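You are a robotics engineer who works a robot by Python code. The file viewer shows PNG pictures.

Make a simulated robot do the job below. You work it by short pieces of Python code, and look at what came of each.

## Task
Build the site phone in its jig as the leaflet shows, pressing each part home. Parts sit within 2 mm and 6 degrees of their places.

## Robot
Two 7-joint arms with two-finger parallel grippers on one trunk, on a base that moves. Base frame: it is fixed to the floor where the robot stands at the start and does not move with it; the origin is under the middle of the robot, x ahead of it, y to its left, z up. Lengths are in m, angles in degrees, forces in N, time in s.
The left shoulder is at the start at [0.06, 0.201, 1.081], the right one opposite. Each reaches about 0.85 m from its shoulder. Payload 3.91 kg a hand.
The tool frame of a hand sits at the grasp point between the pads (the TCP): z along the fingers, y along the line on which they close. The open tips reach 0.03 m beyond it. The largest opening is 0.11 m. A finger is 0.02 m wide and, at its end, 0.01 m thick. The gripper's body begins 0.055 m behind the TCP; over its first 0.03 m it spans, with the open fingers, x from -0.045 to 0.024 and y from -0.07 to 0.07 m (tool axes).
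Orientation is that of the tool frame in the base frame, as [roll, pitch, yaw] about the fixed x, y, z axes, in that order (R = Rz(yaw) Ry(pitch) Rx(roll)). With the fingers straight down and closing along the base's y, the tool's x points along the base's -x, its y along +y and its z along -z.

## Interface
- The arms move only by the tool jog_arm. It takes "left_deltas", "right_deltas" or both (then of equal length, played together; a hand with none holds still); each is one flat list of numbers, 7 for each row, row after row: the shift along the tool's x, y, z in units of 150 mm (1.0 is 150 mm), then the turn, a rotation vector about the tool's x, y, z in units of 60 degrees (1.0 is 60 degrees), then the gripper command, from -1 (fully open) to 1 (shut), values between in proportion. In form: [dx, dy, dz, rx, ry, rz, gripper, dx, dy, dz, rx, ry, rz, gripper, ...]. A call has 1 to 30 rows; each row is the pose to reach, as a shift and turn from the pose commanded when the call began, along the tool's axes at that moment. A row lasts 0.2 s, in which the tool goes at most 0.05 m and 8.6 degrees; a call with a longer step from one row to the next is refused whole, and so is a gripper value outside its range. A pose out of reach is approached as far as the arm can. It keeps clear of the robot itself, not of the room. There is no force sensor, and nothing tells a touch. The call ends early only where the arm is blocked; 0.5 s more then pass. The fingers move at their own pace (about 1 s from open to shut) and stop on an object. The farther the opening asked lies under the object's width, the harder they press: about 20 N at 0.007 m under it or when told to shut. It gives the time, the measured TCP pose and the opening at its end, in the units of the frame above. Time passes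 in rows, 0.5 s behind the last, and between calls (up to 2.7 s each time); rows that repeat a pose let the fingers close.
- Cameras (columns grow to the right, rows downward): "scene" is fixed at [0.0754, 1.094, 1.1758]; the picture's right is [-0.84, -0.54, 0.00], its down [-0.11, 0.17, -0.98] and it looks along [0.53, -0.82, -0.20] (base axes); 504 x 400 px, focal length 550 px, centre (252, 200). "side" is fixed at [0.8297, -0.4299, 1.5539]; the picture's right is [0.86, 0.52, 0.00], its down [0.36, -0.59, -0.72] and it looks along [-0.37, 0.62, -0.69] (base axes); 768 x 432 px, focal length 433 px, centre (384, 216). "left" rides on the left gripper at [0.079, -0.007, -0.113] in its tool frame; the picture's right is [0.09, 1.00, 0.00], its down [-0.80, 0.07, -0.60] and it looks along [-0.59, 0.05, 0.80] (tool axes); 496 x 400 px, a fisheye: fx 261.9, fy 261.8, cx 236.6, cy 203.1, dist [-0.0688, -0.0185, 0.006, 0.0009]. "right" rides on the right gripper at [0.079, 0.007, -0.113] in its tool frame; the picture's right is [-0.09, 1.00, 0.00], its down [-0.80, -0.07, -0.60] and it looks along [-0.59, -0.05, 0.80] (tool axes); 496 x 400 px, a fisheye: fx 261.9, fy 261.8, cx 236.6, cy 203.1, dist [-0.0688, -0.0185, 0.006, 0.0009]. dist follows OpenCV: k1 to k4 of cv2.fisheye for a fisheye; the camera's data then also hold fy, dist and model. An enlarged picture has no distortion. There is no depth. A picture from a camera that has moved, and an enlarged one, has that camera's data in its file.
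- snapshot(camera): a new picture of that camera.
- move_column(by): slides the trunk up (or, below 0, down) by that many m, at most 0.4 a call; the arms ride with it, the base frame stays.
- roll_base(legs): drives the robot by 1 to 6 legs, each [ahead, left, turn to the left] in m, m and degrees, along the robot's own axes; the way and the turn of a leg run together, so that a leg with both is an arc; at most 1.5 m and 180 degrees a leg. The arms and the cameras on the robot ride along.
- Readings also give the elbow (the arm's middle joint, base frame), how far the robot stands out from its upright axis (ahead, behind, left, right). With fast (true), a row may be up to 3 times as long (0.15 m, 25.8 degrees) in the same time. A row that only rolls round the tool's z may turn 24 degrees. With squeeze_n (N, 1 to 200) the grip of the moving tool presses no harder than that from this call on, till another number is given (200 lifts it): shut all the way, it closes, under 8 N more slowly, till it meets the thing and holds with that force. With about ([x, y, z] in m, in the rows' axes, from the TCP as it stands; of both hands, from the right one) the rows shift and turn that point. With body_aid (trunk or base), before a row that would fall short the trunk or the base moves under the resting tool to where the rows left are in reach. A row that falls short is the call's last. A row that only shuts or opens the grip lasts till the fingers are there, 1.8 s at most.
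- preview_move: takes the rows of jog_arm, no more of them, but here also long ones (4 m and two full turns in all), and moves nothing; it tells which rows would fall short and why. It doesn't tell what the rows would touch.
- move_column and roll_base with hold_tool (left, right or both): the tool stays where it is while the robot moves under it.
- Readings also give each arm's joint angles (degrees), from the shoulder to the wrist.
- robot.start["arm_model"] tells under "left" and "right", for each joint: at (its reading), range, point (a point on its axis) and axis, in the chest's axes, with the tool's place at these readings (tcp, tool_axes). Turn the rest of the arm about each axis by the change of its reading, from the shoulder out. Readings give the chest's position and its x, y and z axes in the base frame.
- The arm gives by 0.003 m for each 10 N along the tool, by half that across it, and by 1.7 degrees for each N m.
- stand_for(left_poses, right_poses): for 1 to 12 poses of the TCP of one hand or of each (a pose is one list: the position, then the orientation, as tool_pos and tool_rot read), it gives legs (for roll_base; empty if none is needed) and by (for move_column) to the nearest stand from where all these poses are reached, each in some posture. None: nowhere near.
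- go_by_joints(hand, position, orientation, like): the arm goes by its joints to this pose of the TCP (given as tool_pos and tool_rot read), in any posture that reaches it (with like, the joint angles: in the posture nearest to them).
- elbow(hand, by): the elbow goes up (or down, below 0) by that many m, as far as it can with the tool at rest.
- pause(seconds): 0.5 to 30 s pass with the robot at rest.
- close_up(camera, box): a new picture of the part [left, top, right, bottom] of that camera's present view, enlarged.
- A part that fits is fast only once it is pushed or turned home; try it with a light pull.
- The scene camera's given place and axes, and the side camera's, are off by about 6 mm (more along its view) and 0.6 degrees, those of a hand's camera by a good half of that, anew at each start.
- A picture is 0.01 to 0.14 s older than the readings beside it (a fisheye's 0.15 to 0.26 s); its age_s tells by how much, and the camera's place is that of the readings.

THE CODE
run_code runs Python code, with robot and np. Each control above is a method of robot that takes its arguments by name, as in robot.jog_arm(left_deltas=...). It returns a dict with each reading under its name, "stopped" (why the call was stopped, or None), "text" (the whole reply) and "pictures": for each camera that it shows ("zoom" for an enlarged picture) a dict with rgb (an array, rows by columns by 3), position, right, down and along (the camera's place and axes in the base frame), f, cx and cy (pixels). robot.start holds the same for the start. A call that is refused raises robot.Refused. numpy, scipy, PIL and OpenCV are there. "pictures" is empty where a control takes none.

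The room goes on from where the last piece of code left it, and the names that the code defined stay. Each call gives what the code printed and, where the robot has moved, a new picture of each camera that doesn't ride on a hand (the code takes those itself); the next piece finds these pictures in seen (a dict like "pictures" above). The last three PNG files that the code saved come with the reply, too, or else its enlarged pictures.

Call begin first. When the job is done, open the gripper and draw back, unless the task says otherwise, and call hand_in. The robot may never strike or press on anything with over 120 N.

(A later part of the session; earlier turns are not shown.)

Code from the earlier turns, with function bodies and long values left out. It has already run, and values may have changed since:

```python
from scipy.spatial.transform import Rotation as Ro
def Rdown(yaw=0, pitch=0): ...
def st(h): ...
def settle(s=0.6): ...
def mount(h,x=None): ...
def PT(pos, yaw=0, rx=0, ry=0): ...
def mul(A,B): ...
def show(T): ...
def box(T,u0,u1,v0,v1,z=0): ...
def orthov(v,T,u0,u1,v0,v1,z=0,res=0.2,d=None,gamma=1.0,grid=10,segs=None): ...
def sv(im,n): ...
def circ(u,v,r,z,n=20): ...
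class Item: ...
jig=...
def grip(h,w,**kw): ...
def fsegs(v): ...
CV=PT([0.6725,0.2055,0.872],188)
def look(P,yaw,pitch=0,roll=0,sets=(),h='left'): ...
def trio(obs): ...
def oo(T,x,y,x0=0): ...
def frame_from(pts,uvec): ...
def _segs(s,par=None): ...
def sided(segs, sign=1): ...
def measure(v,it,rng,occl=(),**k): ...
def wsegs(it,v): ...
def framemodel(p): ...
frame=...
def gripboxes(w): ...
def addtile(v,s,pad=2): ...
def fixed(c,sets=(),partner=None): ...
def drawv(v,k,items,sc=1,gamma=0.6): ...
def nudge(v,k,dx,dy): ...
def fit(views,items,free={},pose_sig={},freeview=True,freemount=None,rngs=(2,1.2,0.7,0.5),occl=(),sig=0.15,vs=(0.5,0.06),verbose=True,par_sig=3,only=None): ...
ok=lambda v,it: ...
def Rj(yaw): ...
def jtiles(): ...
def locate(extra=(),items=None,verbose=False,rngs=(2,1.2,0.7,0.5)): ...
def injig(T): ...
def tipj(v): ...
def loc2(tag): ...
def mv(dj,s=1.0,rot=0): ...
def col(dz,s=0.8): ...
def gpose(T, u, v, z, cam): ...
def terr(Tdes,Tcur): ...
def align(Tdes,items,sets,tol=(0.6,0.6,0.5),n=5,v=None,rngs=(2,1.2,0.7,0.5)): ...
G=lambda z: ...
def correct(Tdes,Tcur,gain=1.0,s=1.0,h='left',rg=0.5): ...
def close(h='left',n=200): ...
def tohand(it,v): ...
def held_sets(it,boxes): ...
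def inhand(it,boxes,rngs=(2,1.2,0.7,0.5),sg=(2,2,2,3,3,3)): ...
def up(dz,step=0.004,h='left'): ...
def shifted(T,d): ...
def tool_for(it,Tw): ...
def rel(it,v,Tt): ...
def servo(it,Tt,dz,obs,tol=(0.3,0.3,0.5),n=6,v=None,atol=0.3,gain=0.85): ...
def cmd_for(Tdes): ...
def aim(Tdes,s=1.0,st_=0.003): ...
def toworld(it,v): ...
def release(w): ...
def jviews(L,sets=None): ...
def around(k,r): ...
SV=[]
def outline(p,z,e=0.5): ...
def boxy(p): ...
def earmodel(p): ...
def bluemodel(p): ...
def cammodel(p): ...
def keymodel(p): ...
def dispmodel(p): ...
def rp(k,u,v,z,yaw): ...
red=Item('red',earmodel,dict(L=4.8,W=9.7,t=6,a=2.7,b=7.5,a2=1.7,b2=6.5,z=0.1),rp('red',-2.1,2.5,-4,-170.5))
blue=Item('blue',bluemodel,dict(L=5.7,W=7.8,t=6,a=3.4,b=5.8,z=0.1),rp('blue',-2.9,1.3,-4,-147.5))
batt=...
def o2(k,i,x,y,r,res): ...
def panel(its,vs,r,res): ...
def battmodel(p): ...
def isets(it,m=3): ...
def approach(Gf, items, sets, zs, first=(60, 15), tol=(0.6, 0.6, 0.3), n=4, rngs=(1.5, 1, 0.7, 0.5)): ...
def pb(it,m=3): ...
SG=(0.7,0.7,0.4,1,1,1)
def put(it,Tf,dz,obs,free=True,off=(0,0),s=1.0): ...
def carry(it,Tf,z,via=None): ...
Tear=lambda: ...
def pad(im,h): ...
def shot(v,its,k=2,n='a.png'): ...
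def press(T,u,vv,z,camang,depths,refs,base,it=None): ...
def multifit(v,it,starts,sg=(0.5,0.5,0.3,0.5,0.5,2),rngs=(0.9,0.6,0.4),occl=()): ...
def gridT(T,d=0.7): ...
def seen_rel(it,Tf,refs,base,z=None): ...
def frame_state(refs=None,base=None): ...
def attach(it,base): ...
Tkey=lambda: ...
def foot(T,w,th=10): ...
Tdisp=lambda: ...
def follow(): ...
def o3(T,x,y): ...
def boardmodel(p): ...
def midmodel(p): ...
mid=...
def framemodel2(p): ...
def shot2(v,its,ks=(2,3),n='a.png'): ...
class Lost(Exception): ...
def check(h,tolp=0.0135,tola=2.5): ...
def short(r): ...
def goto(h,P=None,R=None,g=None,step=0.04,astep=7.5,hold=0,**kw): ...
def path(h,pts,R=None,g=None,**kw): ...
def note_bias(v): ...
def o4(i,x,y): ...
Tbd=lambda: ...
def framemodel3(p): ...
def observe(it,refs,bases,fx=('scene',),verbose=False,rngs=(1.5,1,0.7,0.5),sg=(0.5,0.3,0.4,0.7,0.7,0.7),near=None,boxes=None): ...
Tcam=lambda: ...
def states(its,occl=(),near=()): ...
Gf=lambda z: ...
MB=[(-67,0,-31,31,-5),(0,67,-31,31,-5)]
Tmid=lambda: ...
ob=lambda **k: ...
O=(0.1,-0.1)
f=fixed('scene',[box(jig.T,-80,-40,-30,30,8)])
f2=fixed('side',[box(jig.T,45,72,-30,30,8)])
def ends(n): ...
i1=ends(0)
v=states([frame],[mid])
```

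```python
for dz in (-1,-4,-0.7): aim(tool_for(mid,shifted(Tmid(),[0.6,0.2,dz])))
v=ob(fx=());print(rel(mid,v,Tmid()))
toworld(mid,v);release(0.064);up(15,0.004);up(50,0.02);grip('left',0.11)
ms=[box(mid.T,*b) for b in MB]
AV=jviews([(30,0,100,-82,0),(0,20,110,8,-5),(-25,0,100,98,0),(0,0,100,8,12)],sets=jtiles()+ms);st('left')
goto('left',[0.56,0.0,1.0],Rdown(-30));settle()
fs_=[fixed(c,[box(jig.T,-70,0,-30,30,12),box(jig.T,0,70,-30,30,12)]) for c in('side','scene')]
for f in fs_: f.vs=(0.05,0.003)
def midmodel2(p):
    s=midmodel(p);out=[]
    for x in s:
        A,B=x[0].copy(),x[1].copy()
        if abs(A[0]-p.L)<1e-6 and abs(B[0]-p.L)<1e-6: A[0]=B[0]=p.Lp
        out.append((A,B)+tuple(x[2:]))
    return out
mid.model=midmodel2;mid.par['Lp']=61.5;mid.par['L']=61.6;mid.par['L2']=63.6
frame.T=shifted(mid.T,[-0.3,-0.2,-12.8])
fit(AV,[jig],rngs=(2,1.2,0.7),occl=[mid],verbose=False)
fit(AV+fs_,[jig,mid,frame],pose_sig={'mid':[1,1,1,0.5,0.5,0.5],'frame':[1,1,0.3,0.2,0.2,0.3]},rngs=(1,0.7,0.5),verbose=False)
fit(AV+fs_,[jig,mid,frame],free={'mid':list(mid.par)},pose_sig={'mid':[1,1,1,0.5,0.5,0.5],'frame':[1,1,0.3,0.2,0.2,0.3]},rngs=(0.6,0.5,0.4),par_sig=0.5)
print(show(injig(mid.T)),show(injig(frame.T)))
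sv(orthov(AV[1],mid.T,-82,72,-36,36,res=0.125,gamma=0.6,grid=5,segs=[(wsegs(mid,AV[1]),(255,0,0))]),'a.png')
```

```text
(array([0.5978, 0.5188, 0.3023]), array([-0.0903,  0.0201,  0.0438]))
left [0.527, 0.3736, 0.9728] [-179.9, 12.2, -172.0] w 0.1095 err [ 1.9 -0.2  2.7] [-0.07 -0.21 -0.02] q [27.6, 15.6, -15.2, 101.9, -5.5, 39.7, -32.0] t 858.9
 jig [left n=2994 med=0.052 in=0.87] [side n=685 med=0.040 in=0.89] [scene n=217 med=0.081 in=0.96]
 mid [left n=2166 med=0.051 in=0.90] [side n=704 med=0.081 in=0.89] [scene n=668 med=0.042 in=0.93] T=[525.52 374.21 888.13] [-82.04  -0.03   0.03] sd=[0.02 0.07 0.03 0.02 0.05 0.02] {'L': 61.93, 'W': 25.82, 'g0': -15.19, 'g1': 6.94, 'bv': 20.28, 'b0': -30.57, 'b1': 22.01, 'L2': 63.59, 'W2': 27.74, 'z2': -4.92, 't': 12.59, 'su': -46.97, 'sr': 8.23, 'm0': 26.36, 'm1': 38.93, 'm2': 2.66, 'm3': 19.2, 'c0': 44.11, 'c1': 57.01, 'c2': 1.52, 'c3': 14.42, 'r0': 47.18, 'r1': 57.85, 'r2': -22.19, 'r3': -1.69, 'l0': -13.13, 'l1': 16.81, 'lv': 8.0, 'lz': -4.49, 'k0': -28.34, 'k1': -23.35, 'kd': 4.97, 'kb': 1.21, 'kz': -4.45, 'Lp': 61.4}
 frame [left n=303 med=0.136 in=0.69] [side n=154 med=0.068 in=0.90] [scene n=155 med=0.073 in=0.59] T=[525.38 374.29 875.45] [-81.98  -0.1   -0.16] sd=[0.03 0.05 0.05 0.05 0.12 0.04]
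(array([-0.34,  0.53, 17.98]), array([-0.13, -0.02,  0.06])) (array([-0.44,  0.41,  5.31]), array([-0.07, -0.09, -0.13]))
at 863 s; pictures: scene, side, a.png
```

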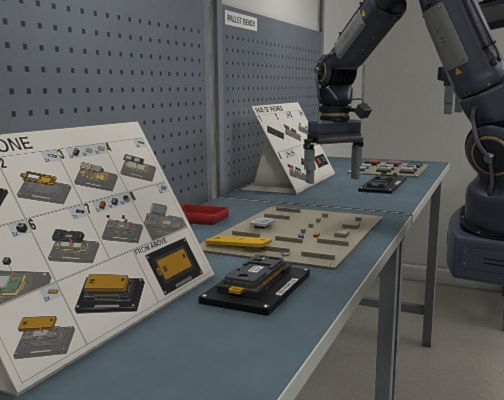

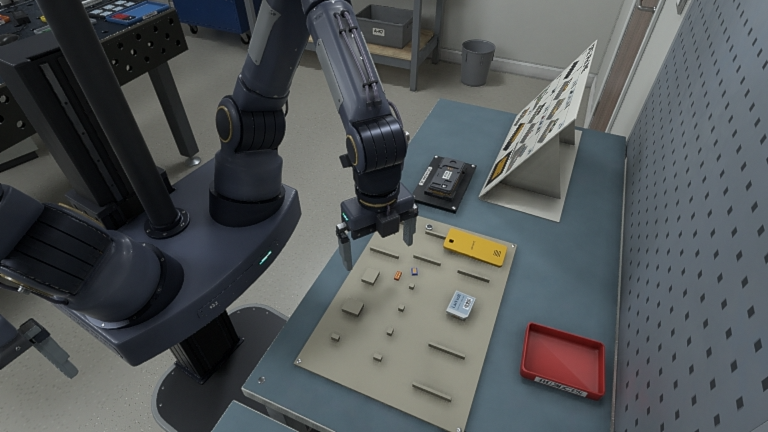

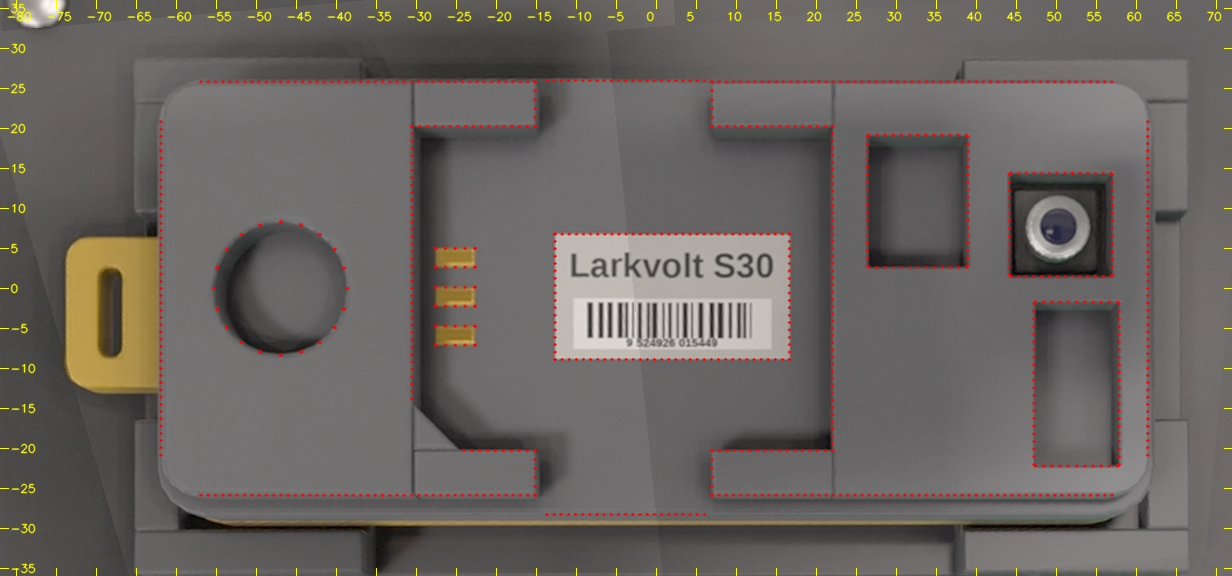

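```python
mid.occ=([-63,-27.5,-12.7],[63,27.5,-4.6])
for it in (red,blue): it.T=(it.T[0],it.T[1]@Rj(180))
grip('left',0.028)
Gf=lambda z:gpose(red.T,0,0,z,180);print(show(Gf(0)))
goto('left',[0.571,0.052,0.98],Gf(0)[1])
refs=[red,blue,batt]
v=approach(Gf,refs,[isets(i) for i in refs],[7,2.5,-2.5],first=(50,16),tol=(0.8,0.6,0.4))
sv(drawv(v,0,[red],1.5),'a.png')
```

```text
(array([571.15,  51.84, 893.33]), array([-170.43,    0.  ,  180.  ]))
 red [left n=48 med=0.106 in=0.62]
 blue [left n=8 med=0.039 in=1.00]
 batt
  to go [  0.89  -1.81 -20.28] [ 0.25 -0.21  0.09] d [-0.1  0.1  0. ] bias [-0.6 -1.9  1.8]
  to go [ -1.13   1.39 -10.24] [ 0.26 -0.24  0.18] d [ 0.4 -0.1  0.3] bias [ 0.3 -0.4  2.5]
  to go [ 0.53 -0.01 -5.93] [-0.26  0.02  0.2 ] d [0.3 0.2 0.3] bias [-0.7 -1.2  3.1]
  to go [-0.19  0.58 -0.27] [-0.25  0.05  0.14] d [ 0.8 -0.9  0.2] bias [-0.2 -0.6  2.7]
at 875 s; pictures: scene, side, a.png
```

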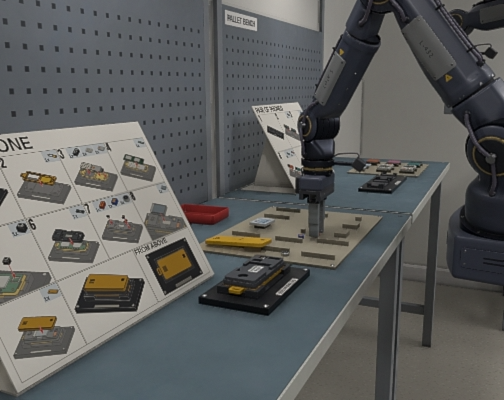

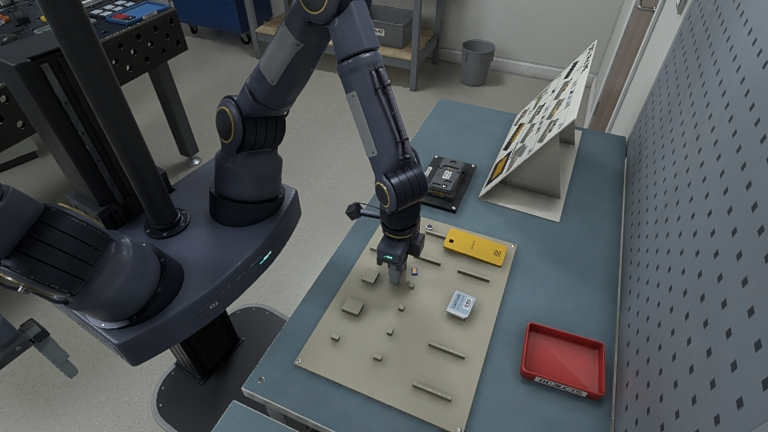

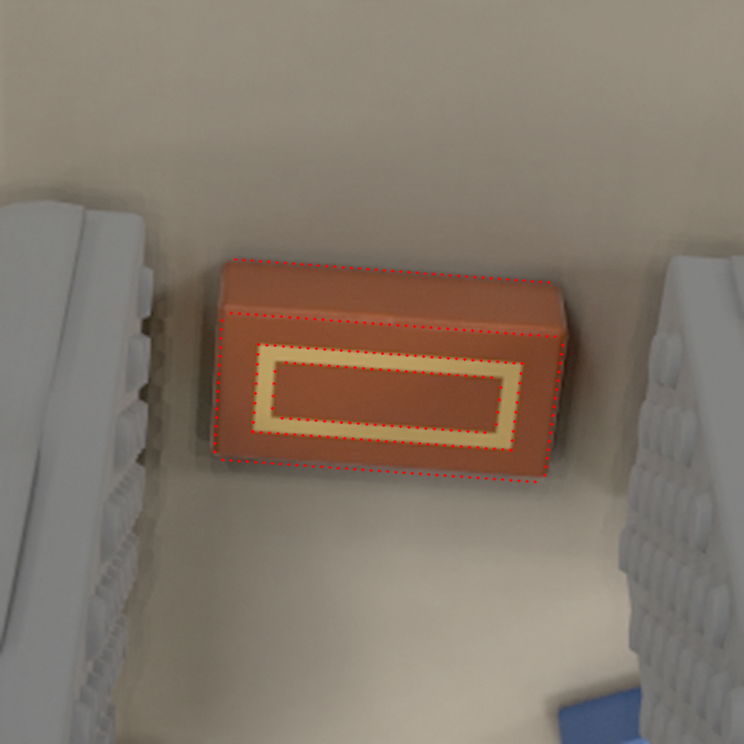

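```python
red.T=shifted(red.T,[0,0,-0.55]);red.par.update(z=0.4,t=5.9,L=4.85,W=9.8)
fit(SV+[v],[red,blue,batt],free={'red':list(red.par)},pose_sig={'red':[0.3,0.3,0.3,0.05,0.05,0.5]},rngs=(0.4,0.3,0.3),par_sig=0.3,only=lambda a,b:b is red or a is not v,vs=(0.6,0.06))
def pickup(it,v,wlo,whi):
    tohand(it,v);print(show(it.T));close()
    it.T=(it.T[0]*[1,0,1]+[0,-0.0002,0],it.T[1])
    v=inhand(it,pb(it),rngs=(1,0.7,0.5,0.3),sg=SG)
    assert wlo<v.w<whi
    up(8,0.002);return inhand(it,pb(it),rngs=(1,0.7,0.5,0.3),sg=SG)
v=pickup(red,v,0.018,0.020)
pk=lambda a,b,c,d,z:(lambda:shifted(mid.T,[(mid.par[a]+mid.par[b])/2,(mid.par[c]+mid.par[d])/2,z]))
Tred=pk('r0','r1','r2','r3',-4.5+6.3)
carry(red,Tred,14)
ob=lambda **k:observe(red,[jig,mid],[mid],**{'fx':('side','scene'),'near':[box(mid.T,10,65,-28,28)],**k})
for i in range(3): v=ob(verbose=(i==2));print(rel(red,v,Tred()))
note_bias(v);shot(v,[red,mid])
```

```text
red [left n=519 med=0.017 in=0.96] T=[571.15  51.85 862.66] [ 9.54 -0.01 -0.  ] sd=[0.04 0.05 0.14 0.05 0.05 0.19] {'L': 4.91, 'W': 9.88, 't': 5.68, 'a': 2.84, 'b': 7.54, 'a2': 1.8, 'b2': 6.5, 'z': 0.49}
 blue [left n=308 med=0.027 in=0.97]
 batt [left n=1408 med=0.015 in=0.99]
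(array([ 0.2 , -0.59, 28.51]), array([179.89,   0.05, 179.75]))
width 0.0186
 red [left n=78 med=0.026 in=1.00] T=[ 0.68 -0.18 28.66] [179.91   0.14 179.76] sd=[0.2  0.11 0.37 0.9  0.77 0.62]
   tip in part [ 0.68  0.18 -1.39] w 0.0186
 red [left n=78 med=0.029 in=0.99] T=[ 0.64 -0.17 28.73] [179.91   0.24 179.75] sd=[0.2  0.11 0.37 0.9  0.77 0.63]
   tip in part [ 0.63  0.18 -1.32] w 0.0186
(array([ 2.2236, -0.6521, 14.3482]), array([-0.1036, -0.2846, -0.0488]))
(array([ 2.2357, -0.6425, 14.3261]), array([-0.1773, -0.3103, -0.0831]))
 jig [left n=613 med=0.034 in=0.90]
 mid [left n=439 med=0.065 in=0.82] T=[525.6  374.24 888.13] [-81.93  -0.03   0.03] sd=[0.04 0.05 0.01 0.   0.   0.05]
 red [left n=78 med=0.033 in=0.97] [side n=75 med=0.044 in=0.84] [scene n=72 med=0.067 in=0.96] T=[ 0.4  -0.16 29.19] [-179.97    0.27  179.39] sd=[0.06 0.08 0.08 0.39 0.47 0.41]
(array([ 2.2389, -0.6407, 14.3203]), array([-0.2256, -0.3638, -0.1206]))
at 887 s; pictures: scene, side, a.png
```

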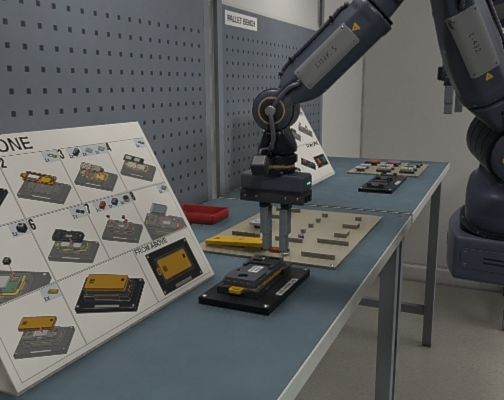

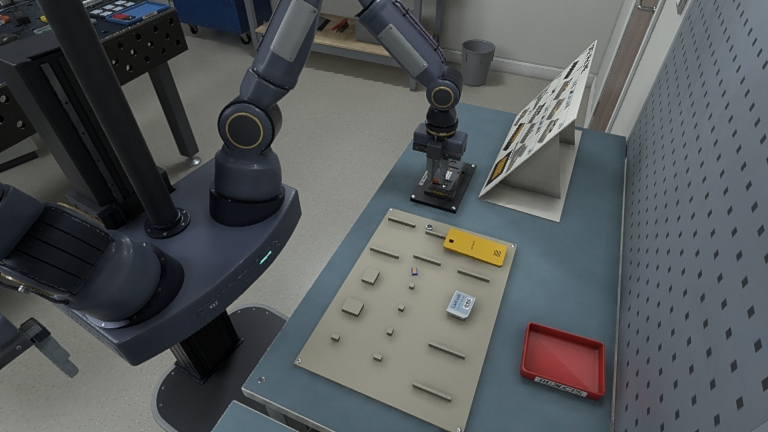

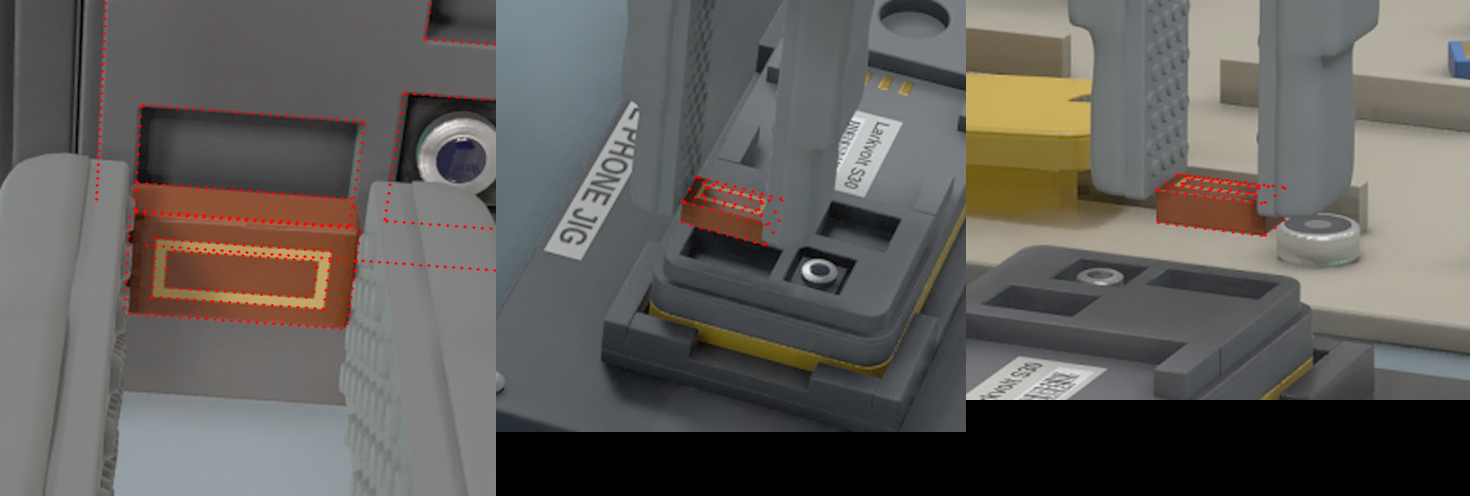

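```python
Tred=pk('r0','r1','r2','r3',1.5)
def insert(it,Tf,ob,hover,steps,lim=0.45,off=(0,0)):
    for dz in hover: v=put(it,Tf,dz,ob,off=off)
    for k in range(4):
        e,a=rel(it,v,Tf())
        if np.abs(e[:2]-off).max()<lim+0.25: break
        put(it,Tf,hover[-1]+1.5,ob,off=off);v=put(it,Tf,hover[-1],ob,off=off)
    for dz in steps:
        v=put(it,Tf,dz,ob,free=False,off=off);e,a=rel(it,v,Tf())
        if e[2]>dz+1.2 and dz>1: print('   held up');break
    return v
v=insert(red,Tred,ob,(11,8,6),(3.2,1.2))
shot(v,[red,mid])
```

```text
aim 11.0 part [-1.04 -0.31 11.79] [ 0.14 -0.07 -0.1 ] | hand [ 0.44 -0.17 29.14] [-179.97    0.27  179.4 ] bias [-0.63 -1.15  1.52]
  aim 8.0 part [-0.6   0.47  8.18] [ 0.27 -0.15 -0.08] | hand [ 0.44 -0.16 29.16] [-179.97    0.32  179.5 ] bias [-0.1  -0.93  1.36]
  aim 6.0 part [-0.26  0.46  6.54] [ 0.03  0.18 -0.02] | hand [ 0.45 -0.15 29.1 ] [179.97   0.46 179.44] bias [ 0.09 -1.07  1.7 ]
  aim 3.2 part [-0.33  0.18  3.82] [ 0.01 -0.4  -0.03] | hand [ 0.44 -0.17 29.05] [-179.98    1.02  179.41] bias [-0.14 -0.89  1.91]
  aim 1.2 part [-0.4   0.45  1.73] [ 0.27 -0.58  0.02] | hand [ 0.11 -0.18 28.84] [179.93   1.8  179.54] bias [ 0.2  -0.52  1.68]
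at 895 s; pictures: scene, side, a.png
```

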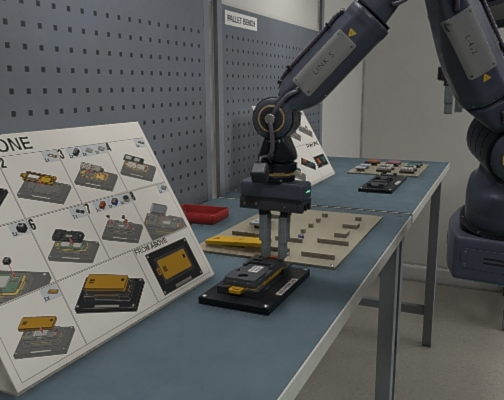

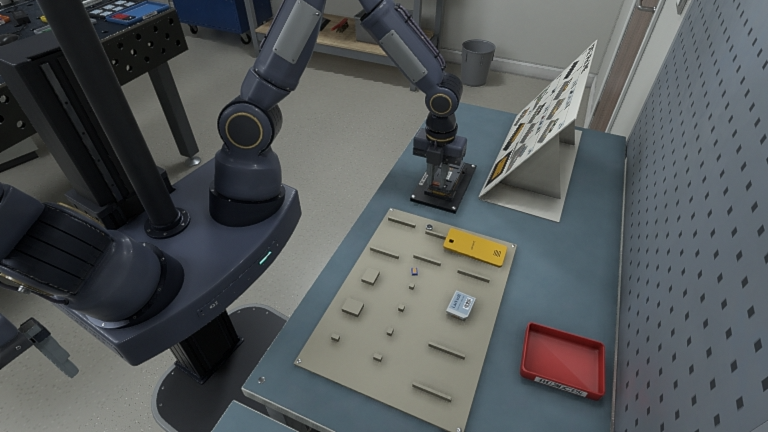

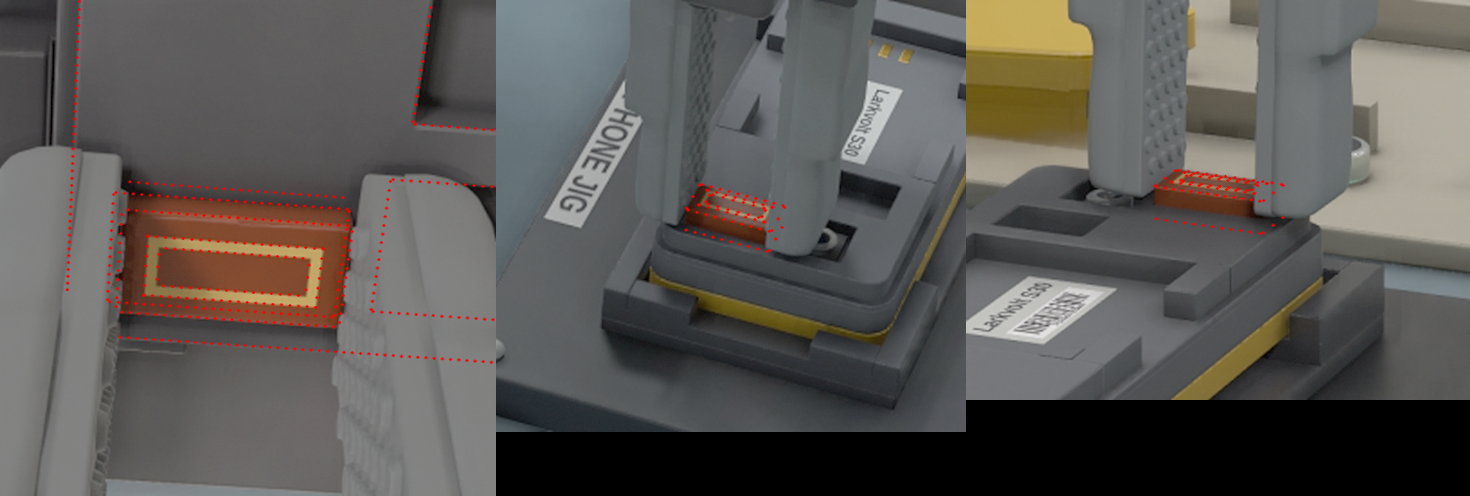

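```python
red.model=lambda p:[s for s in earmodel(p) if len(s)==2]
v=put(red,Tred,0,ob,free=False,off=(0.3,-0.3))
toworld(red,v);release(0.025);up(8,0.003)
v=seen_rel(red,Tred,[jig,mid],mid,z=0.1)
grip('left',0)
v=press(Tred(),0,0,0.45,180,[-3,2,4,6.5,-7],[jig,mid],mid)
grip('left',0.03);settle()
v=seen_rel(red,Tred,[jig,mid],mid,z=0.0);print(show(injig(mid.T)))
f=fixed('scene',[box(mid.T,25,62,-28,28,0)])
sv(np.hstack([drawv(v,2,[red]),pad(f.tiles[0]['rgb'],496)]),'a.png')
```

```text
aim 0.0 part [0.02 0.32 0.09] [-0.08 -0.88  0.1 ] | hand [ 0.02 -0.22 28.89] [179.84   2.52 179.59] bias [ 0.47 -0.85  1.49]
  red at [0.18 0.36 0.19] [ 0.   -0.07  0.14] score 68/76
  press aim 3.5 tip [-0.28 -0.09  3.09] force ~-1 N
  press aim -1.6 tip [-1.06  0.2  -0.02] force ~5 N
  press aim -3.5 tip [-1.04  0.19 -0.11] force ~11 N
  press aim -6.0 tip [-0.97  0.26 -0.29] force ~19 N
  press aim 7.5 tip [-1.1  -0.04  7.62] force ~1 N
  red at [0.15 0.14 0.08] [ 0.   -0.09  0.16] score 65/76
(array([ 0.27,  0.35, 18.  ]), array([ 0.02, -0.02,  0.06]))
at 912 s; pictures: scene, side, a.png
```

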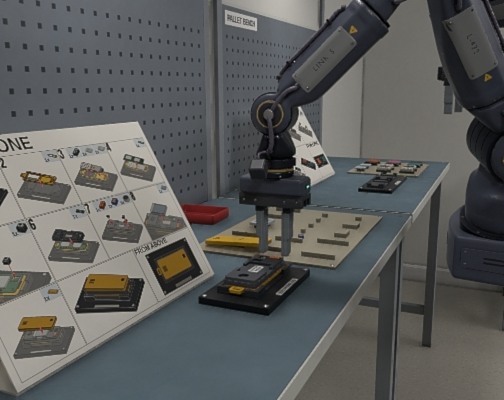

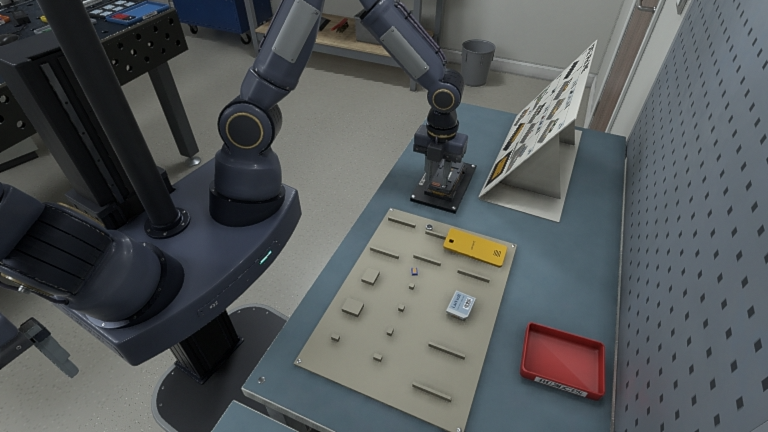

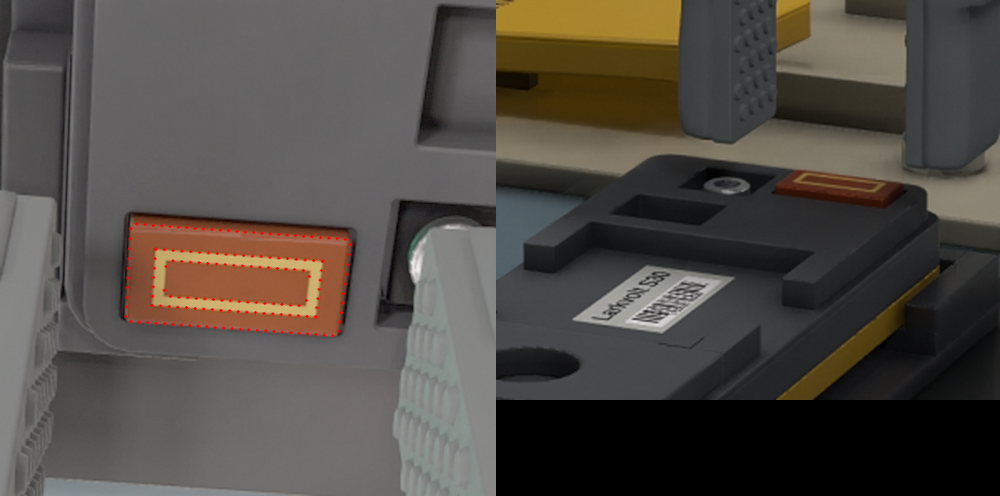

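```python
attach(red,mid);up(70,0.02);grip('left',0.024)
Gf=lambda z:gpose(blue.T,0,0,z,180);print(show(Gf(0)))
goto('left',[0.56,0.2,0.98],Rdown(-20));goto('left',[0.594,0.079,0.98],Gf(0)[1])
refs=[blue,batt]
v=approach(Gf,refs,[isets(i) for i in refs],[7,2.5,-2.4],first=(50,16),tol=(0.8,0.6,0.4))
sv(drawv(v,0,[blue],1.2),'a.png')
```

```text
(array([594.44,  78.94, 892.67]), array([-147.1,   -0. , -180. ]))
 blue [left n=46 med=0.039 in=0.83]
 batt
  to go [  4.2   -1.12 -20.28] [ 0.33 -0.17  0.19] d [-0.8 -0.4 -0.3] bias [-2.9 -3.2  1.9]
  to go [-3.64 -0.18 -9.26] [-0.03 -0.11 -0.15] d [ 0.4 -0.4  0. ] bias [ 0.2 -1.4  1.7]
  to go [-1.55 -0.29 -5.05] [-0.08 -0.13 -0.12] d [ 1.  -0.3  0.4] bias [ 0.1 -1.7  2. ]
  to go [-0.61  0.42 -0.01] [-0.01 -0.11 -0.17] d [ 0.4 -0.1  0.3] bias [-0.6 -1.4  1.9]
at 929 s; pictures: scene, side, a.png
```

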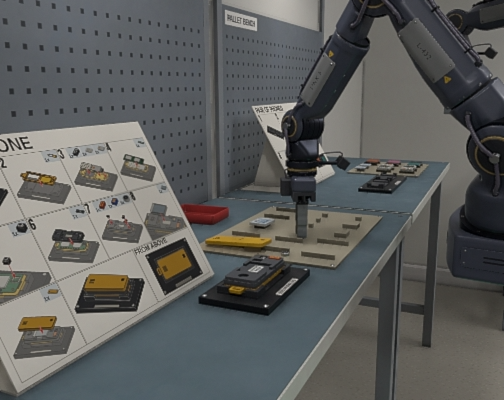

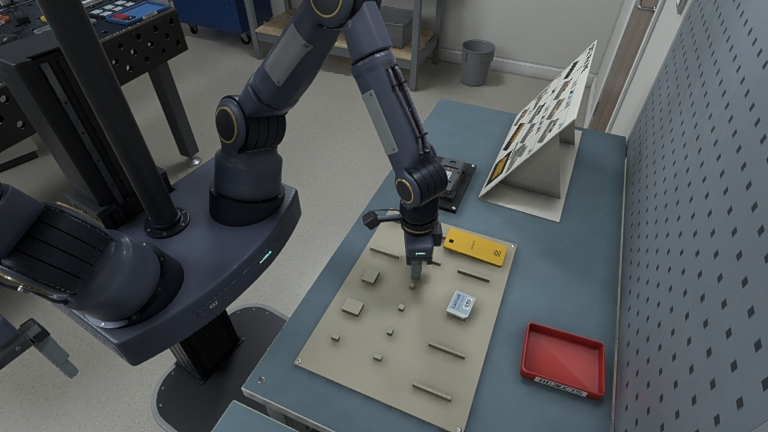

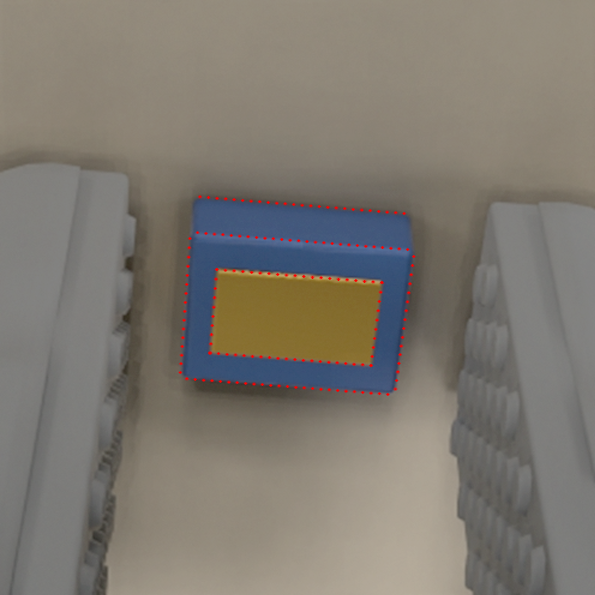

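```python
v=pickup(blue,v,0.014,0.0165)
Tblue=pk('m0','m1','m2','m3',1.4)
carry(blue,Tblue,14)
ob=lambda **k:observe(blue,[jig,mid],[mid],**{'fx':('side','scene'),'near':[box(mid.T,0,65,-28,28)],**k})
for i in range(3): v=ob(verbose=(i==2));print(rel(blue,v,Tblue()))
note_bias(v)
for dz in (11,8,6): v=put(blue,Tblue,dz,ob)
shot(v,[blue,mid])
```

```text
(array([ 0.61, -0.42, 27.66]), array([-179.83,   -0.11,  179.99]))
width 0.0148
 blue [left n=56 med=0.056 in=0.98] T=[ 0.31 -0.28 27.66] [-179.98    0.02  179.9 ] sd=[0.21 0.1  0.37 0.92 0.81 0.73]
   tip in part [ 0.31  0.29 -2.39] w 0.0148
 blue [left n=56 med=0.081 in=1.00] T=[ 0.28 -0.31 27.72] [179.94   0.1  179.82] sd=[0.21 0.1  0.37 0.93 0.82 0.73]
   tip in part [ 0.28  0.31 -2.33] w 0.0148
(array([ 0.7356,  0.0681, 15.2613]), array([ 0.0294, -0.245 , -0.0286]))
(array([ 0.7422,  0.0603, 15.2579]), array([-0.0829, -0.3752, -0.049 ]))
 jig [left n=628 med=0.040 in=0.85]
 mid [left n=383 med=0.078 in=0.77] T=[525.39 373.42 888.15] [-81.73  -0.03   0.02] sd=[0.04 0.06 0.01 0.   0.   0.06]
 blue [left n=56 med=0.045 in=0.96] [side n=30 med=0.104 in=0.60] [scene n=21 med=0.055 in=0.62] T=[ 0.16 -0.27 27.93] [179.94   0.6  179.46] sd=[0.08 0.08 0.1  0.58 0.57 0.54]
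(array([ 0.7382,  0.0632, 15.2653]), array([-0.1671, -0.5038, -0.0811]))
  aim 11.0 part [ 0.73 -0.1  10.62] [ 0.15 -0.38 -0.1 ] | hand [ 0.17 -0.29 27.91] [179.96   0.67 179.41] bias [ 0.22 -1.45  1.09]
  aim 8.0 part [ 0.09 -0.45  7.97] [-0.31 -0.22 -0.07] | hand [ 0.19 -0.3  27.85] [179.92   0.93 179.27] bias [-0.19 -1.24  1.18]
  aim 6.0 part [-0.54  0.43  6.17] [ 0.08 -0.07 -0.23] | hand [ 0.24 -0.27 27.8 ] [-179.93    1.01  179.22] bias [ 0.37 -0.63  1.38]
at 946 s; pictures: scene, side, a.png
```

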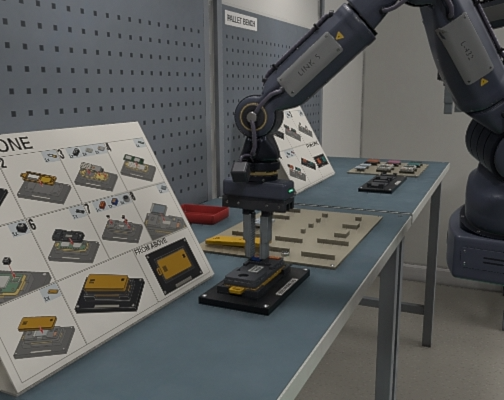

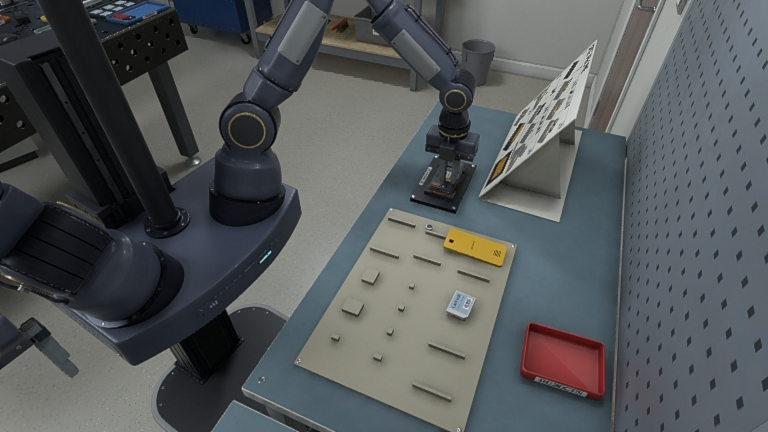

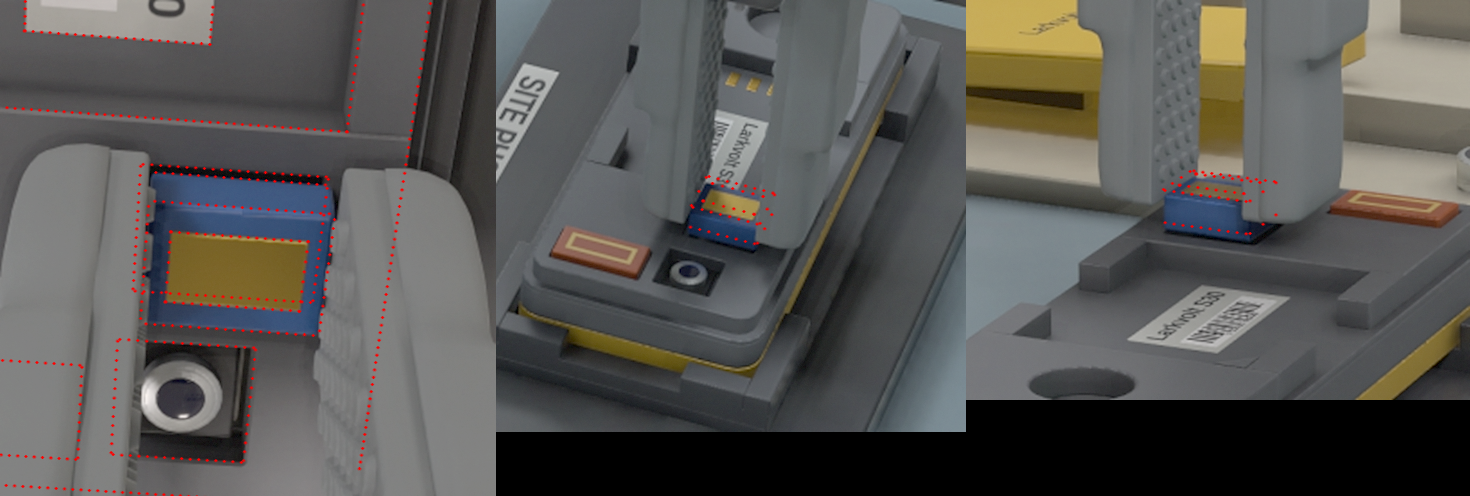

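```python
def deepfit(it,v,offs=(-1.2,-0.6,0,0.6,1.2,1.8),sg=(0.5,0.3,0.6,0.5,0.5,0.5)):
    T0=it.T;c=mount('left')[0];d=T0[0]-c;d/=np.linalg.norm(d);best=None
    for o in offs:
        it.T=(T0[0]+d*o/1000,T0[1])
        Ms,r=fit([v]+v.others,[it],pose_sig={it.name:sg},freeview=False,rngs=(0.5,0.4,0.3),verbose=False)
        w=np.concatenate([m['w'] for _,_,m in Ms]);sc=(w*np.exp(-(r/0.12)**2)).sum();print('   ',o,round(sc,1),*show(it.T))
        if best is None or sc>best[0]: best=(sc,it.T)
    it.T=best[1]
blue.T=(blue.T[0],Ro.from_euler('ZYX',[180,0,180],degrees=True).as_matrix())
deepfit(blue,v);print(rel(blue,v,Tblue()))
shot(v,[blue,mid])
```

```text
-1.2 49.1 [ 0.84 -0.32 26.69] [179.98  -0.02 179.92]
    -0.6 60.1 [ 0.4  -0.26 27.49] [ 179.94    0.13 -180.  ]
    0 61.0 [ 0.21 -0.27 27.87] [179.96   0.13 179.91]
    0.6 59.5 [ 0.14 -0.23 27.98] [179.93   0.07 179.93]
    1.2 81.2 [-0.44 -0.24 29.12] [-180.      0.1   179.95]
    1.8 81.5 [-0.45 -0.22 29.14] [179.99   0.13 179.98]
(array([0.1306, 0.4979, 4.8218]), array([ 0.8358,  0.8078, -0.1464]))
at 946 s; pictures: a.png
```

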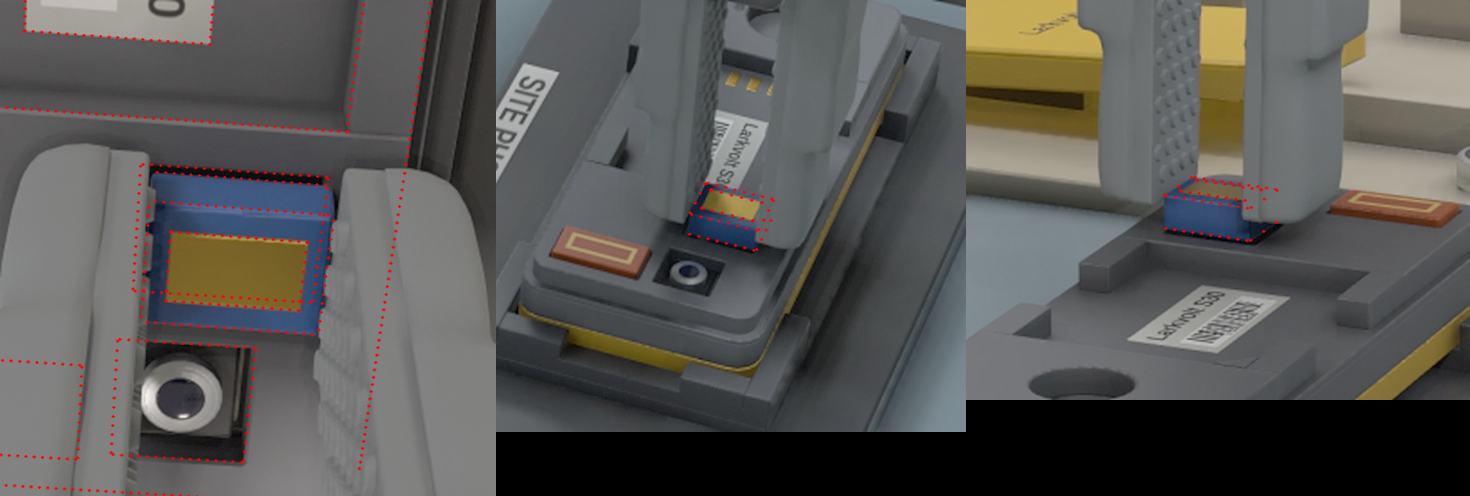

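```python
ob=lambda **k:observe(blue,[jig,mid],[mid],**{'fx':('side','scene'),'near':[box(mid.T,0,65,-28,28)],'sg':(0.3,0.3,0.3,0.15,0.15,0.3),**k})
v=insert(blue,Tblue,ob,(7,5.6),(3.2,1.2))
shot(v,[blue,mid])
```

```text
aim 7.0 part [-0.45  0.2   7.14] [ 0.03 -0.13 -0.1 ] | hand [-0.43 -0.18 29.04] [179.96   0.17 179.98] bias [ 0.28 -0.58  1.32]
  aim 5.6 part [-0.81 -0.15  5.48] [-0.01 -0.17 -0.07] | hand [-0.45 -0.24 29.11] [179.94   0.19 179.97] bias [-0.05 -0.09  1.24]
  aim 7.1 part [-0.26 -0.09  6.86] [ 0.   -0.17 -0.09] | hand [-0.45 -0.22 29.13] [179.94   0.21 179.97] bias [ 0.02 -0.54  1.07]
  aim 5.6 part [ 0.03 -0.04  6.09] [ 0.05 -0.23 -0.07] | hand [-0.44 -0.21 29.14] [179.92   0.23 179.97] bias [ 0.01 -0.79  1.71]
  aim 3.2 part [ 0.09 -0.12  3.73] [-0.01 -0.19 -0.08] | hand [-0.43 -0.3  29.  ] [179.91   0.24 179.96] bias [ 0.08 -0.78  1.71]
  aim 1.2 part [ 0.12 -0.35  1.83] [-0.   -0.21 -0.09] | hand [-0.4  -0.35 28.98] [179.91   0.24 179.94] bias [-0.31 -0.55  1.94]
at 956 s; pictures: scene, side, a.png
```

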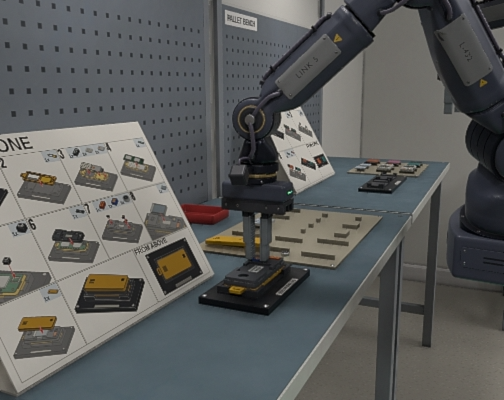

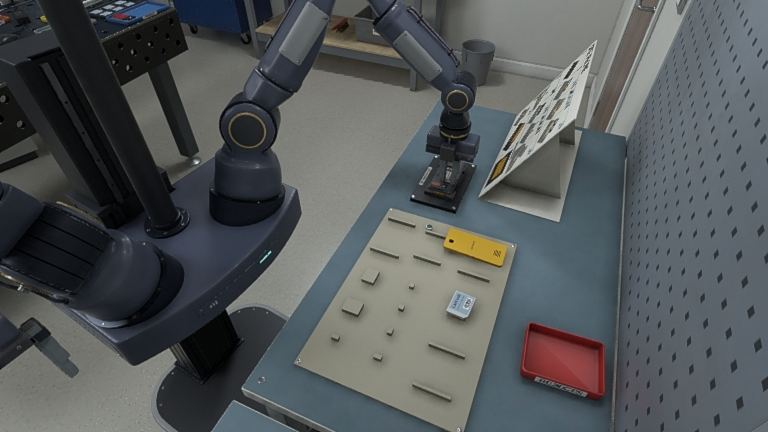

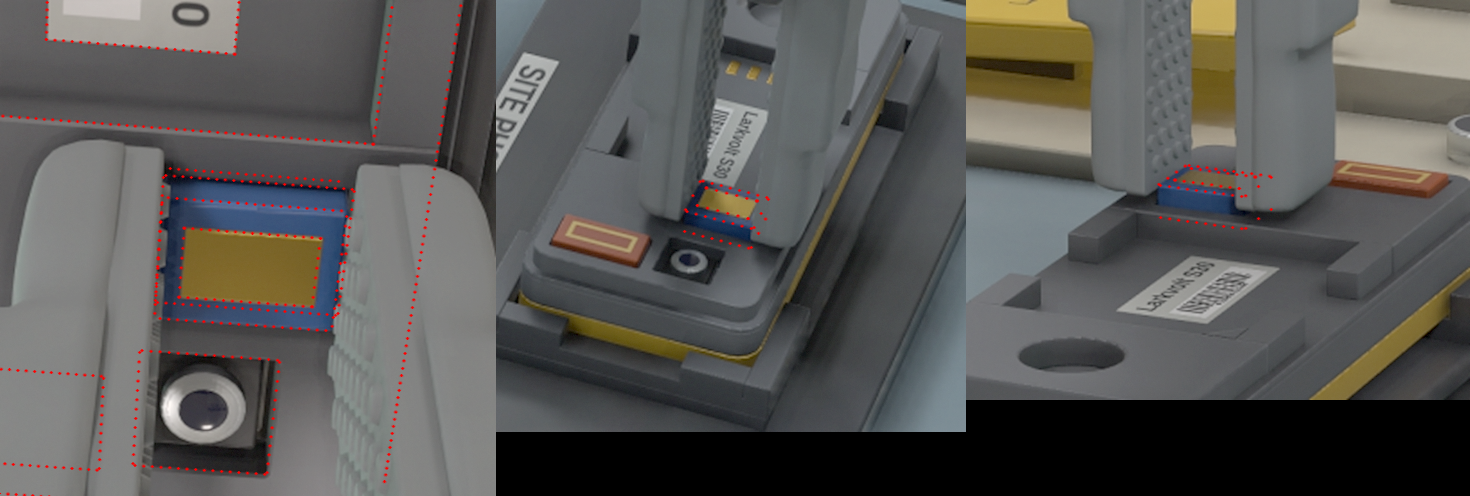

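```python
blue.model=lambda p:[s for s in bluemodel(p) if len(s)==2]
v=put(blue,Tblue,-0.2,ob,free=False)
toworld(blue,v);release(0.021);up(8,0.003)
v=seen_rel(blue,Tblue,[jig,mid],mid,z=0.1)
grip('left',0)
v=press(Tblue(),0,0,0.3,180,[-3,2,4,6.5,-7],[jig,mid],mid)
grip('left',0.04);settle()
v=seen_rel(blue,Tblue,[jig,mid],mid,z=0.0);print(show(injig(mid.T)));attach(blue,mid)
f=fixed('scene',[box(mid.T,25,62,-28,28,0)])
im=np.hstack([drawv(v,2,[blue]),pad(f.tiles[0]['rgb'],496)])
up(70,0.02);grip('left',0.11)
SP=PT([0.5626,0.205,0.862],-82)
sets=[np.vstack([box(SP,-16,16,-16,16,z) for z in(-6,2)]),box(SP,-40,40,-40,40,0)]+[box(CV,-70,5,-35,35),box(CV,-5,70,-35,35)]+jtiles()
KV=[look(*a,sets=sets) for a in [([0.575,0.2,0.96],-82,0),([0.60,0.2,0.96],8,0),([0.62,0.21,0.97],8,-12),([0.58,0.21,0.96],80,5)]]
sv(im,'a.png')
sv(np.hstack([orthov(x,SP,-30,30,-30,30,res=0.17,gamma=0.8) for x in KV]),'b.png')
```

```text
aim -0.2 part [ 0.38 -0.3   0.03] [-0.04 -0.22 -0.06] | hand [-0.4  -0.34 29.03] [179.9    0.26 179.93] bias [-0.15 -1.07  1.59]
  blue at [ 0.08 -0.08  0.3 ] [ 0.   -0.1   0.05] score 41/54
  press aim 3.3 tip [-0.34  0.3   4.22] force ~3 N
  press aim -1.7 tip [-0.16 -0.1   0.01] force ~6 N
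  press aim -3.7 tip [-0.1  -0.05 -0.11] force ~12 N
  press aim -6.2 tip [-0.04  0.01 -0.22] force ~20 N
  press aim 7.3 tip [ 1.01 -0.44  7.27] force ~-0 N
  blue at [-0.03 -0.08  0.18] [ 0.01 -0.08  0.01] score 41/54
(array([ 0.69,  0.02, 18.01]), array([ 0.04, -0.02,  0.06]))
at 986 s; pictures: scene, side, a.png, b.png
```

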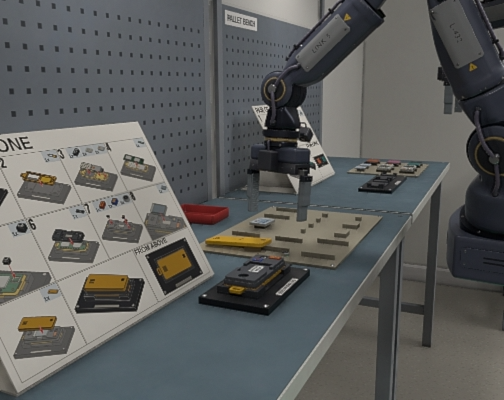

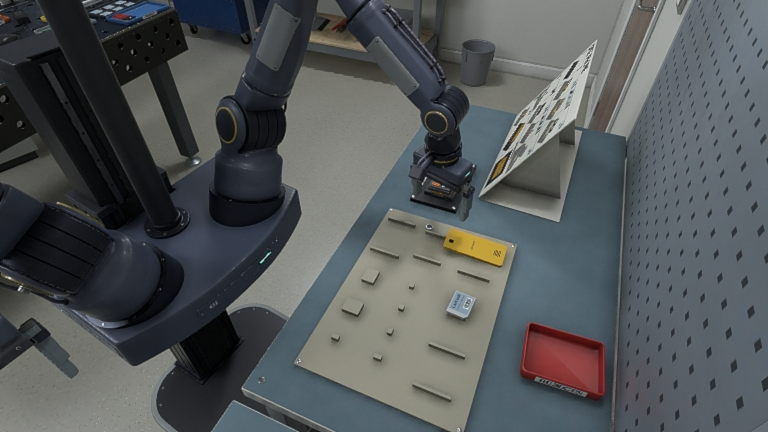

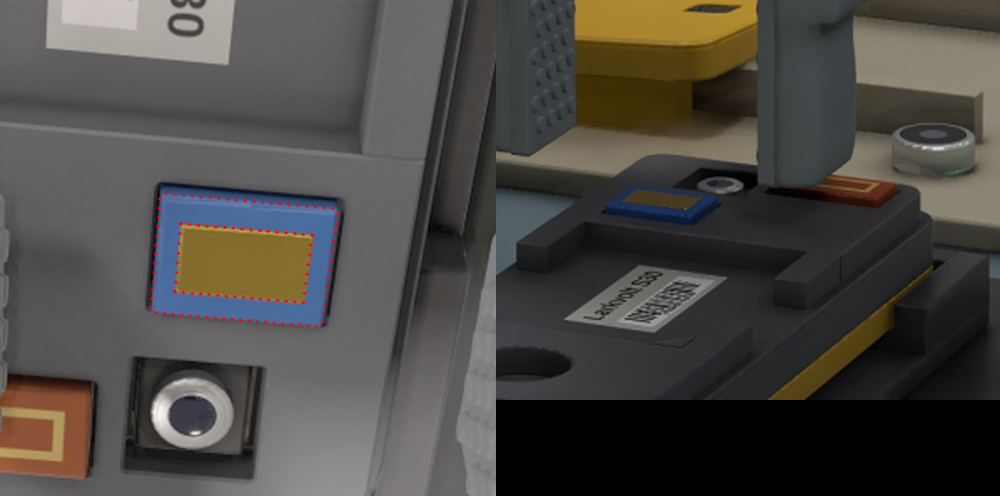

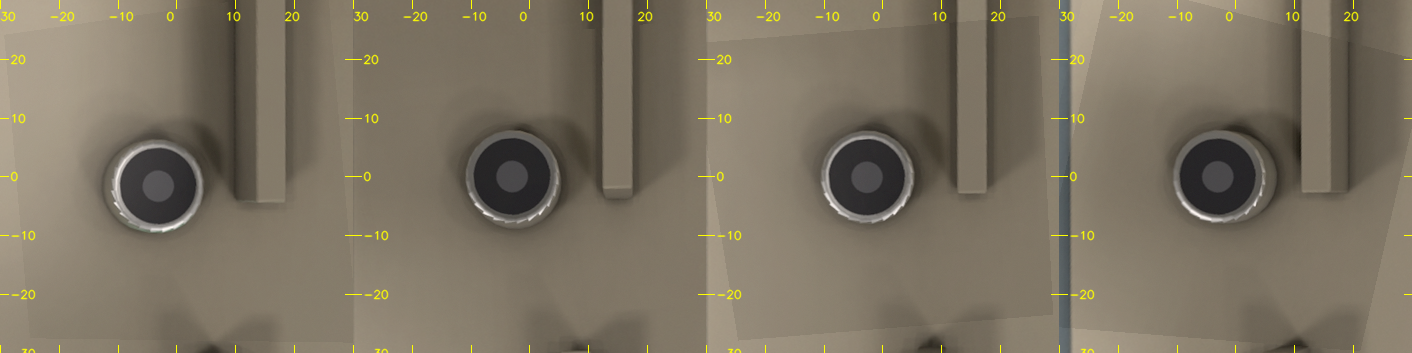

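```python
for v in KV: print(show(v.T), len(v.tiles), None if getattr(v,'d',None) is None else (v.d*1000).round(1))
def spkmodel(p): return circ(0,0,p.L,0,24)+sided(circ(0,0,p.L,-p.t,24))+circ(0,0,p.a,p.z,20)+circ(0,0,p.b,p.z2,12)
spk=Item('spk',spkmodel,dict(L=7.8,W=7.8,t=5.6,a=6.5,b=2.65,z=0.4,z2=0.5),shifted(PT([0.5626,0.205,0.862],-82),[-2.9,0,0]))
for v in KV: fit([v],[jig],rngs=(2,1.2,0.7,0.5),verbose=True,vs=(1,0.06),occl=[mid])
ims=[orthov(v,spk.T,-15,15,-15,15,res=0.08,gamma=0.6,grid=5,segs=[(wsegs(spk,v),(0,255,0))] if False else None) for v in KV]
sv(np.hstack(ims),'a.png')
print(mid.occ if hasattr(mid,'occ') else None, blue.occ)
```

```text
(array([573.61, 197.36, 961.81]), array([ 98.12,   0.12, 179.72])) 5 None
(array([599.14, 198.81, 963.57]), array([-172.15,    0.05, -179.96])) 6 None
(array([618.71, 207.09, 971.15]), array([-172.1 ,  -11.79, -179.8 ])) 6 None
(array([579.38, 208.66, 961.48]), array([ -99.94,    4.78, -179.66])) 6 None
 jig [left n=277 med=0.075 in=0.62]
 jig [left n=790 med=0.105 in=0.70]
 jig [left n=805 med=0.054 in=0.85]
 jig [left n=197 med=0.082 in=0.74]
([-63, -27.5, -12.7], [63, 27.5, -4.6]) ([np.float64(-6.217542868430256), np.float64(-8.199210194379427), np.float64(-5.939478378819873)], [np.float64(6.217542868430256), np.float64(8.199210194379427), 0.3])
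at 986 s; pictures: a.png
```

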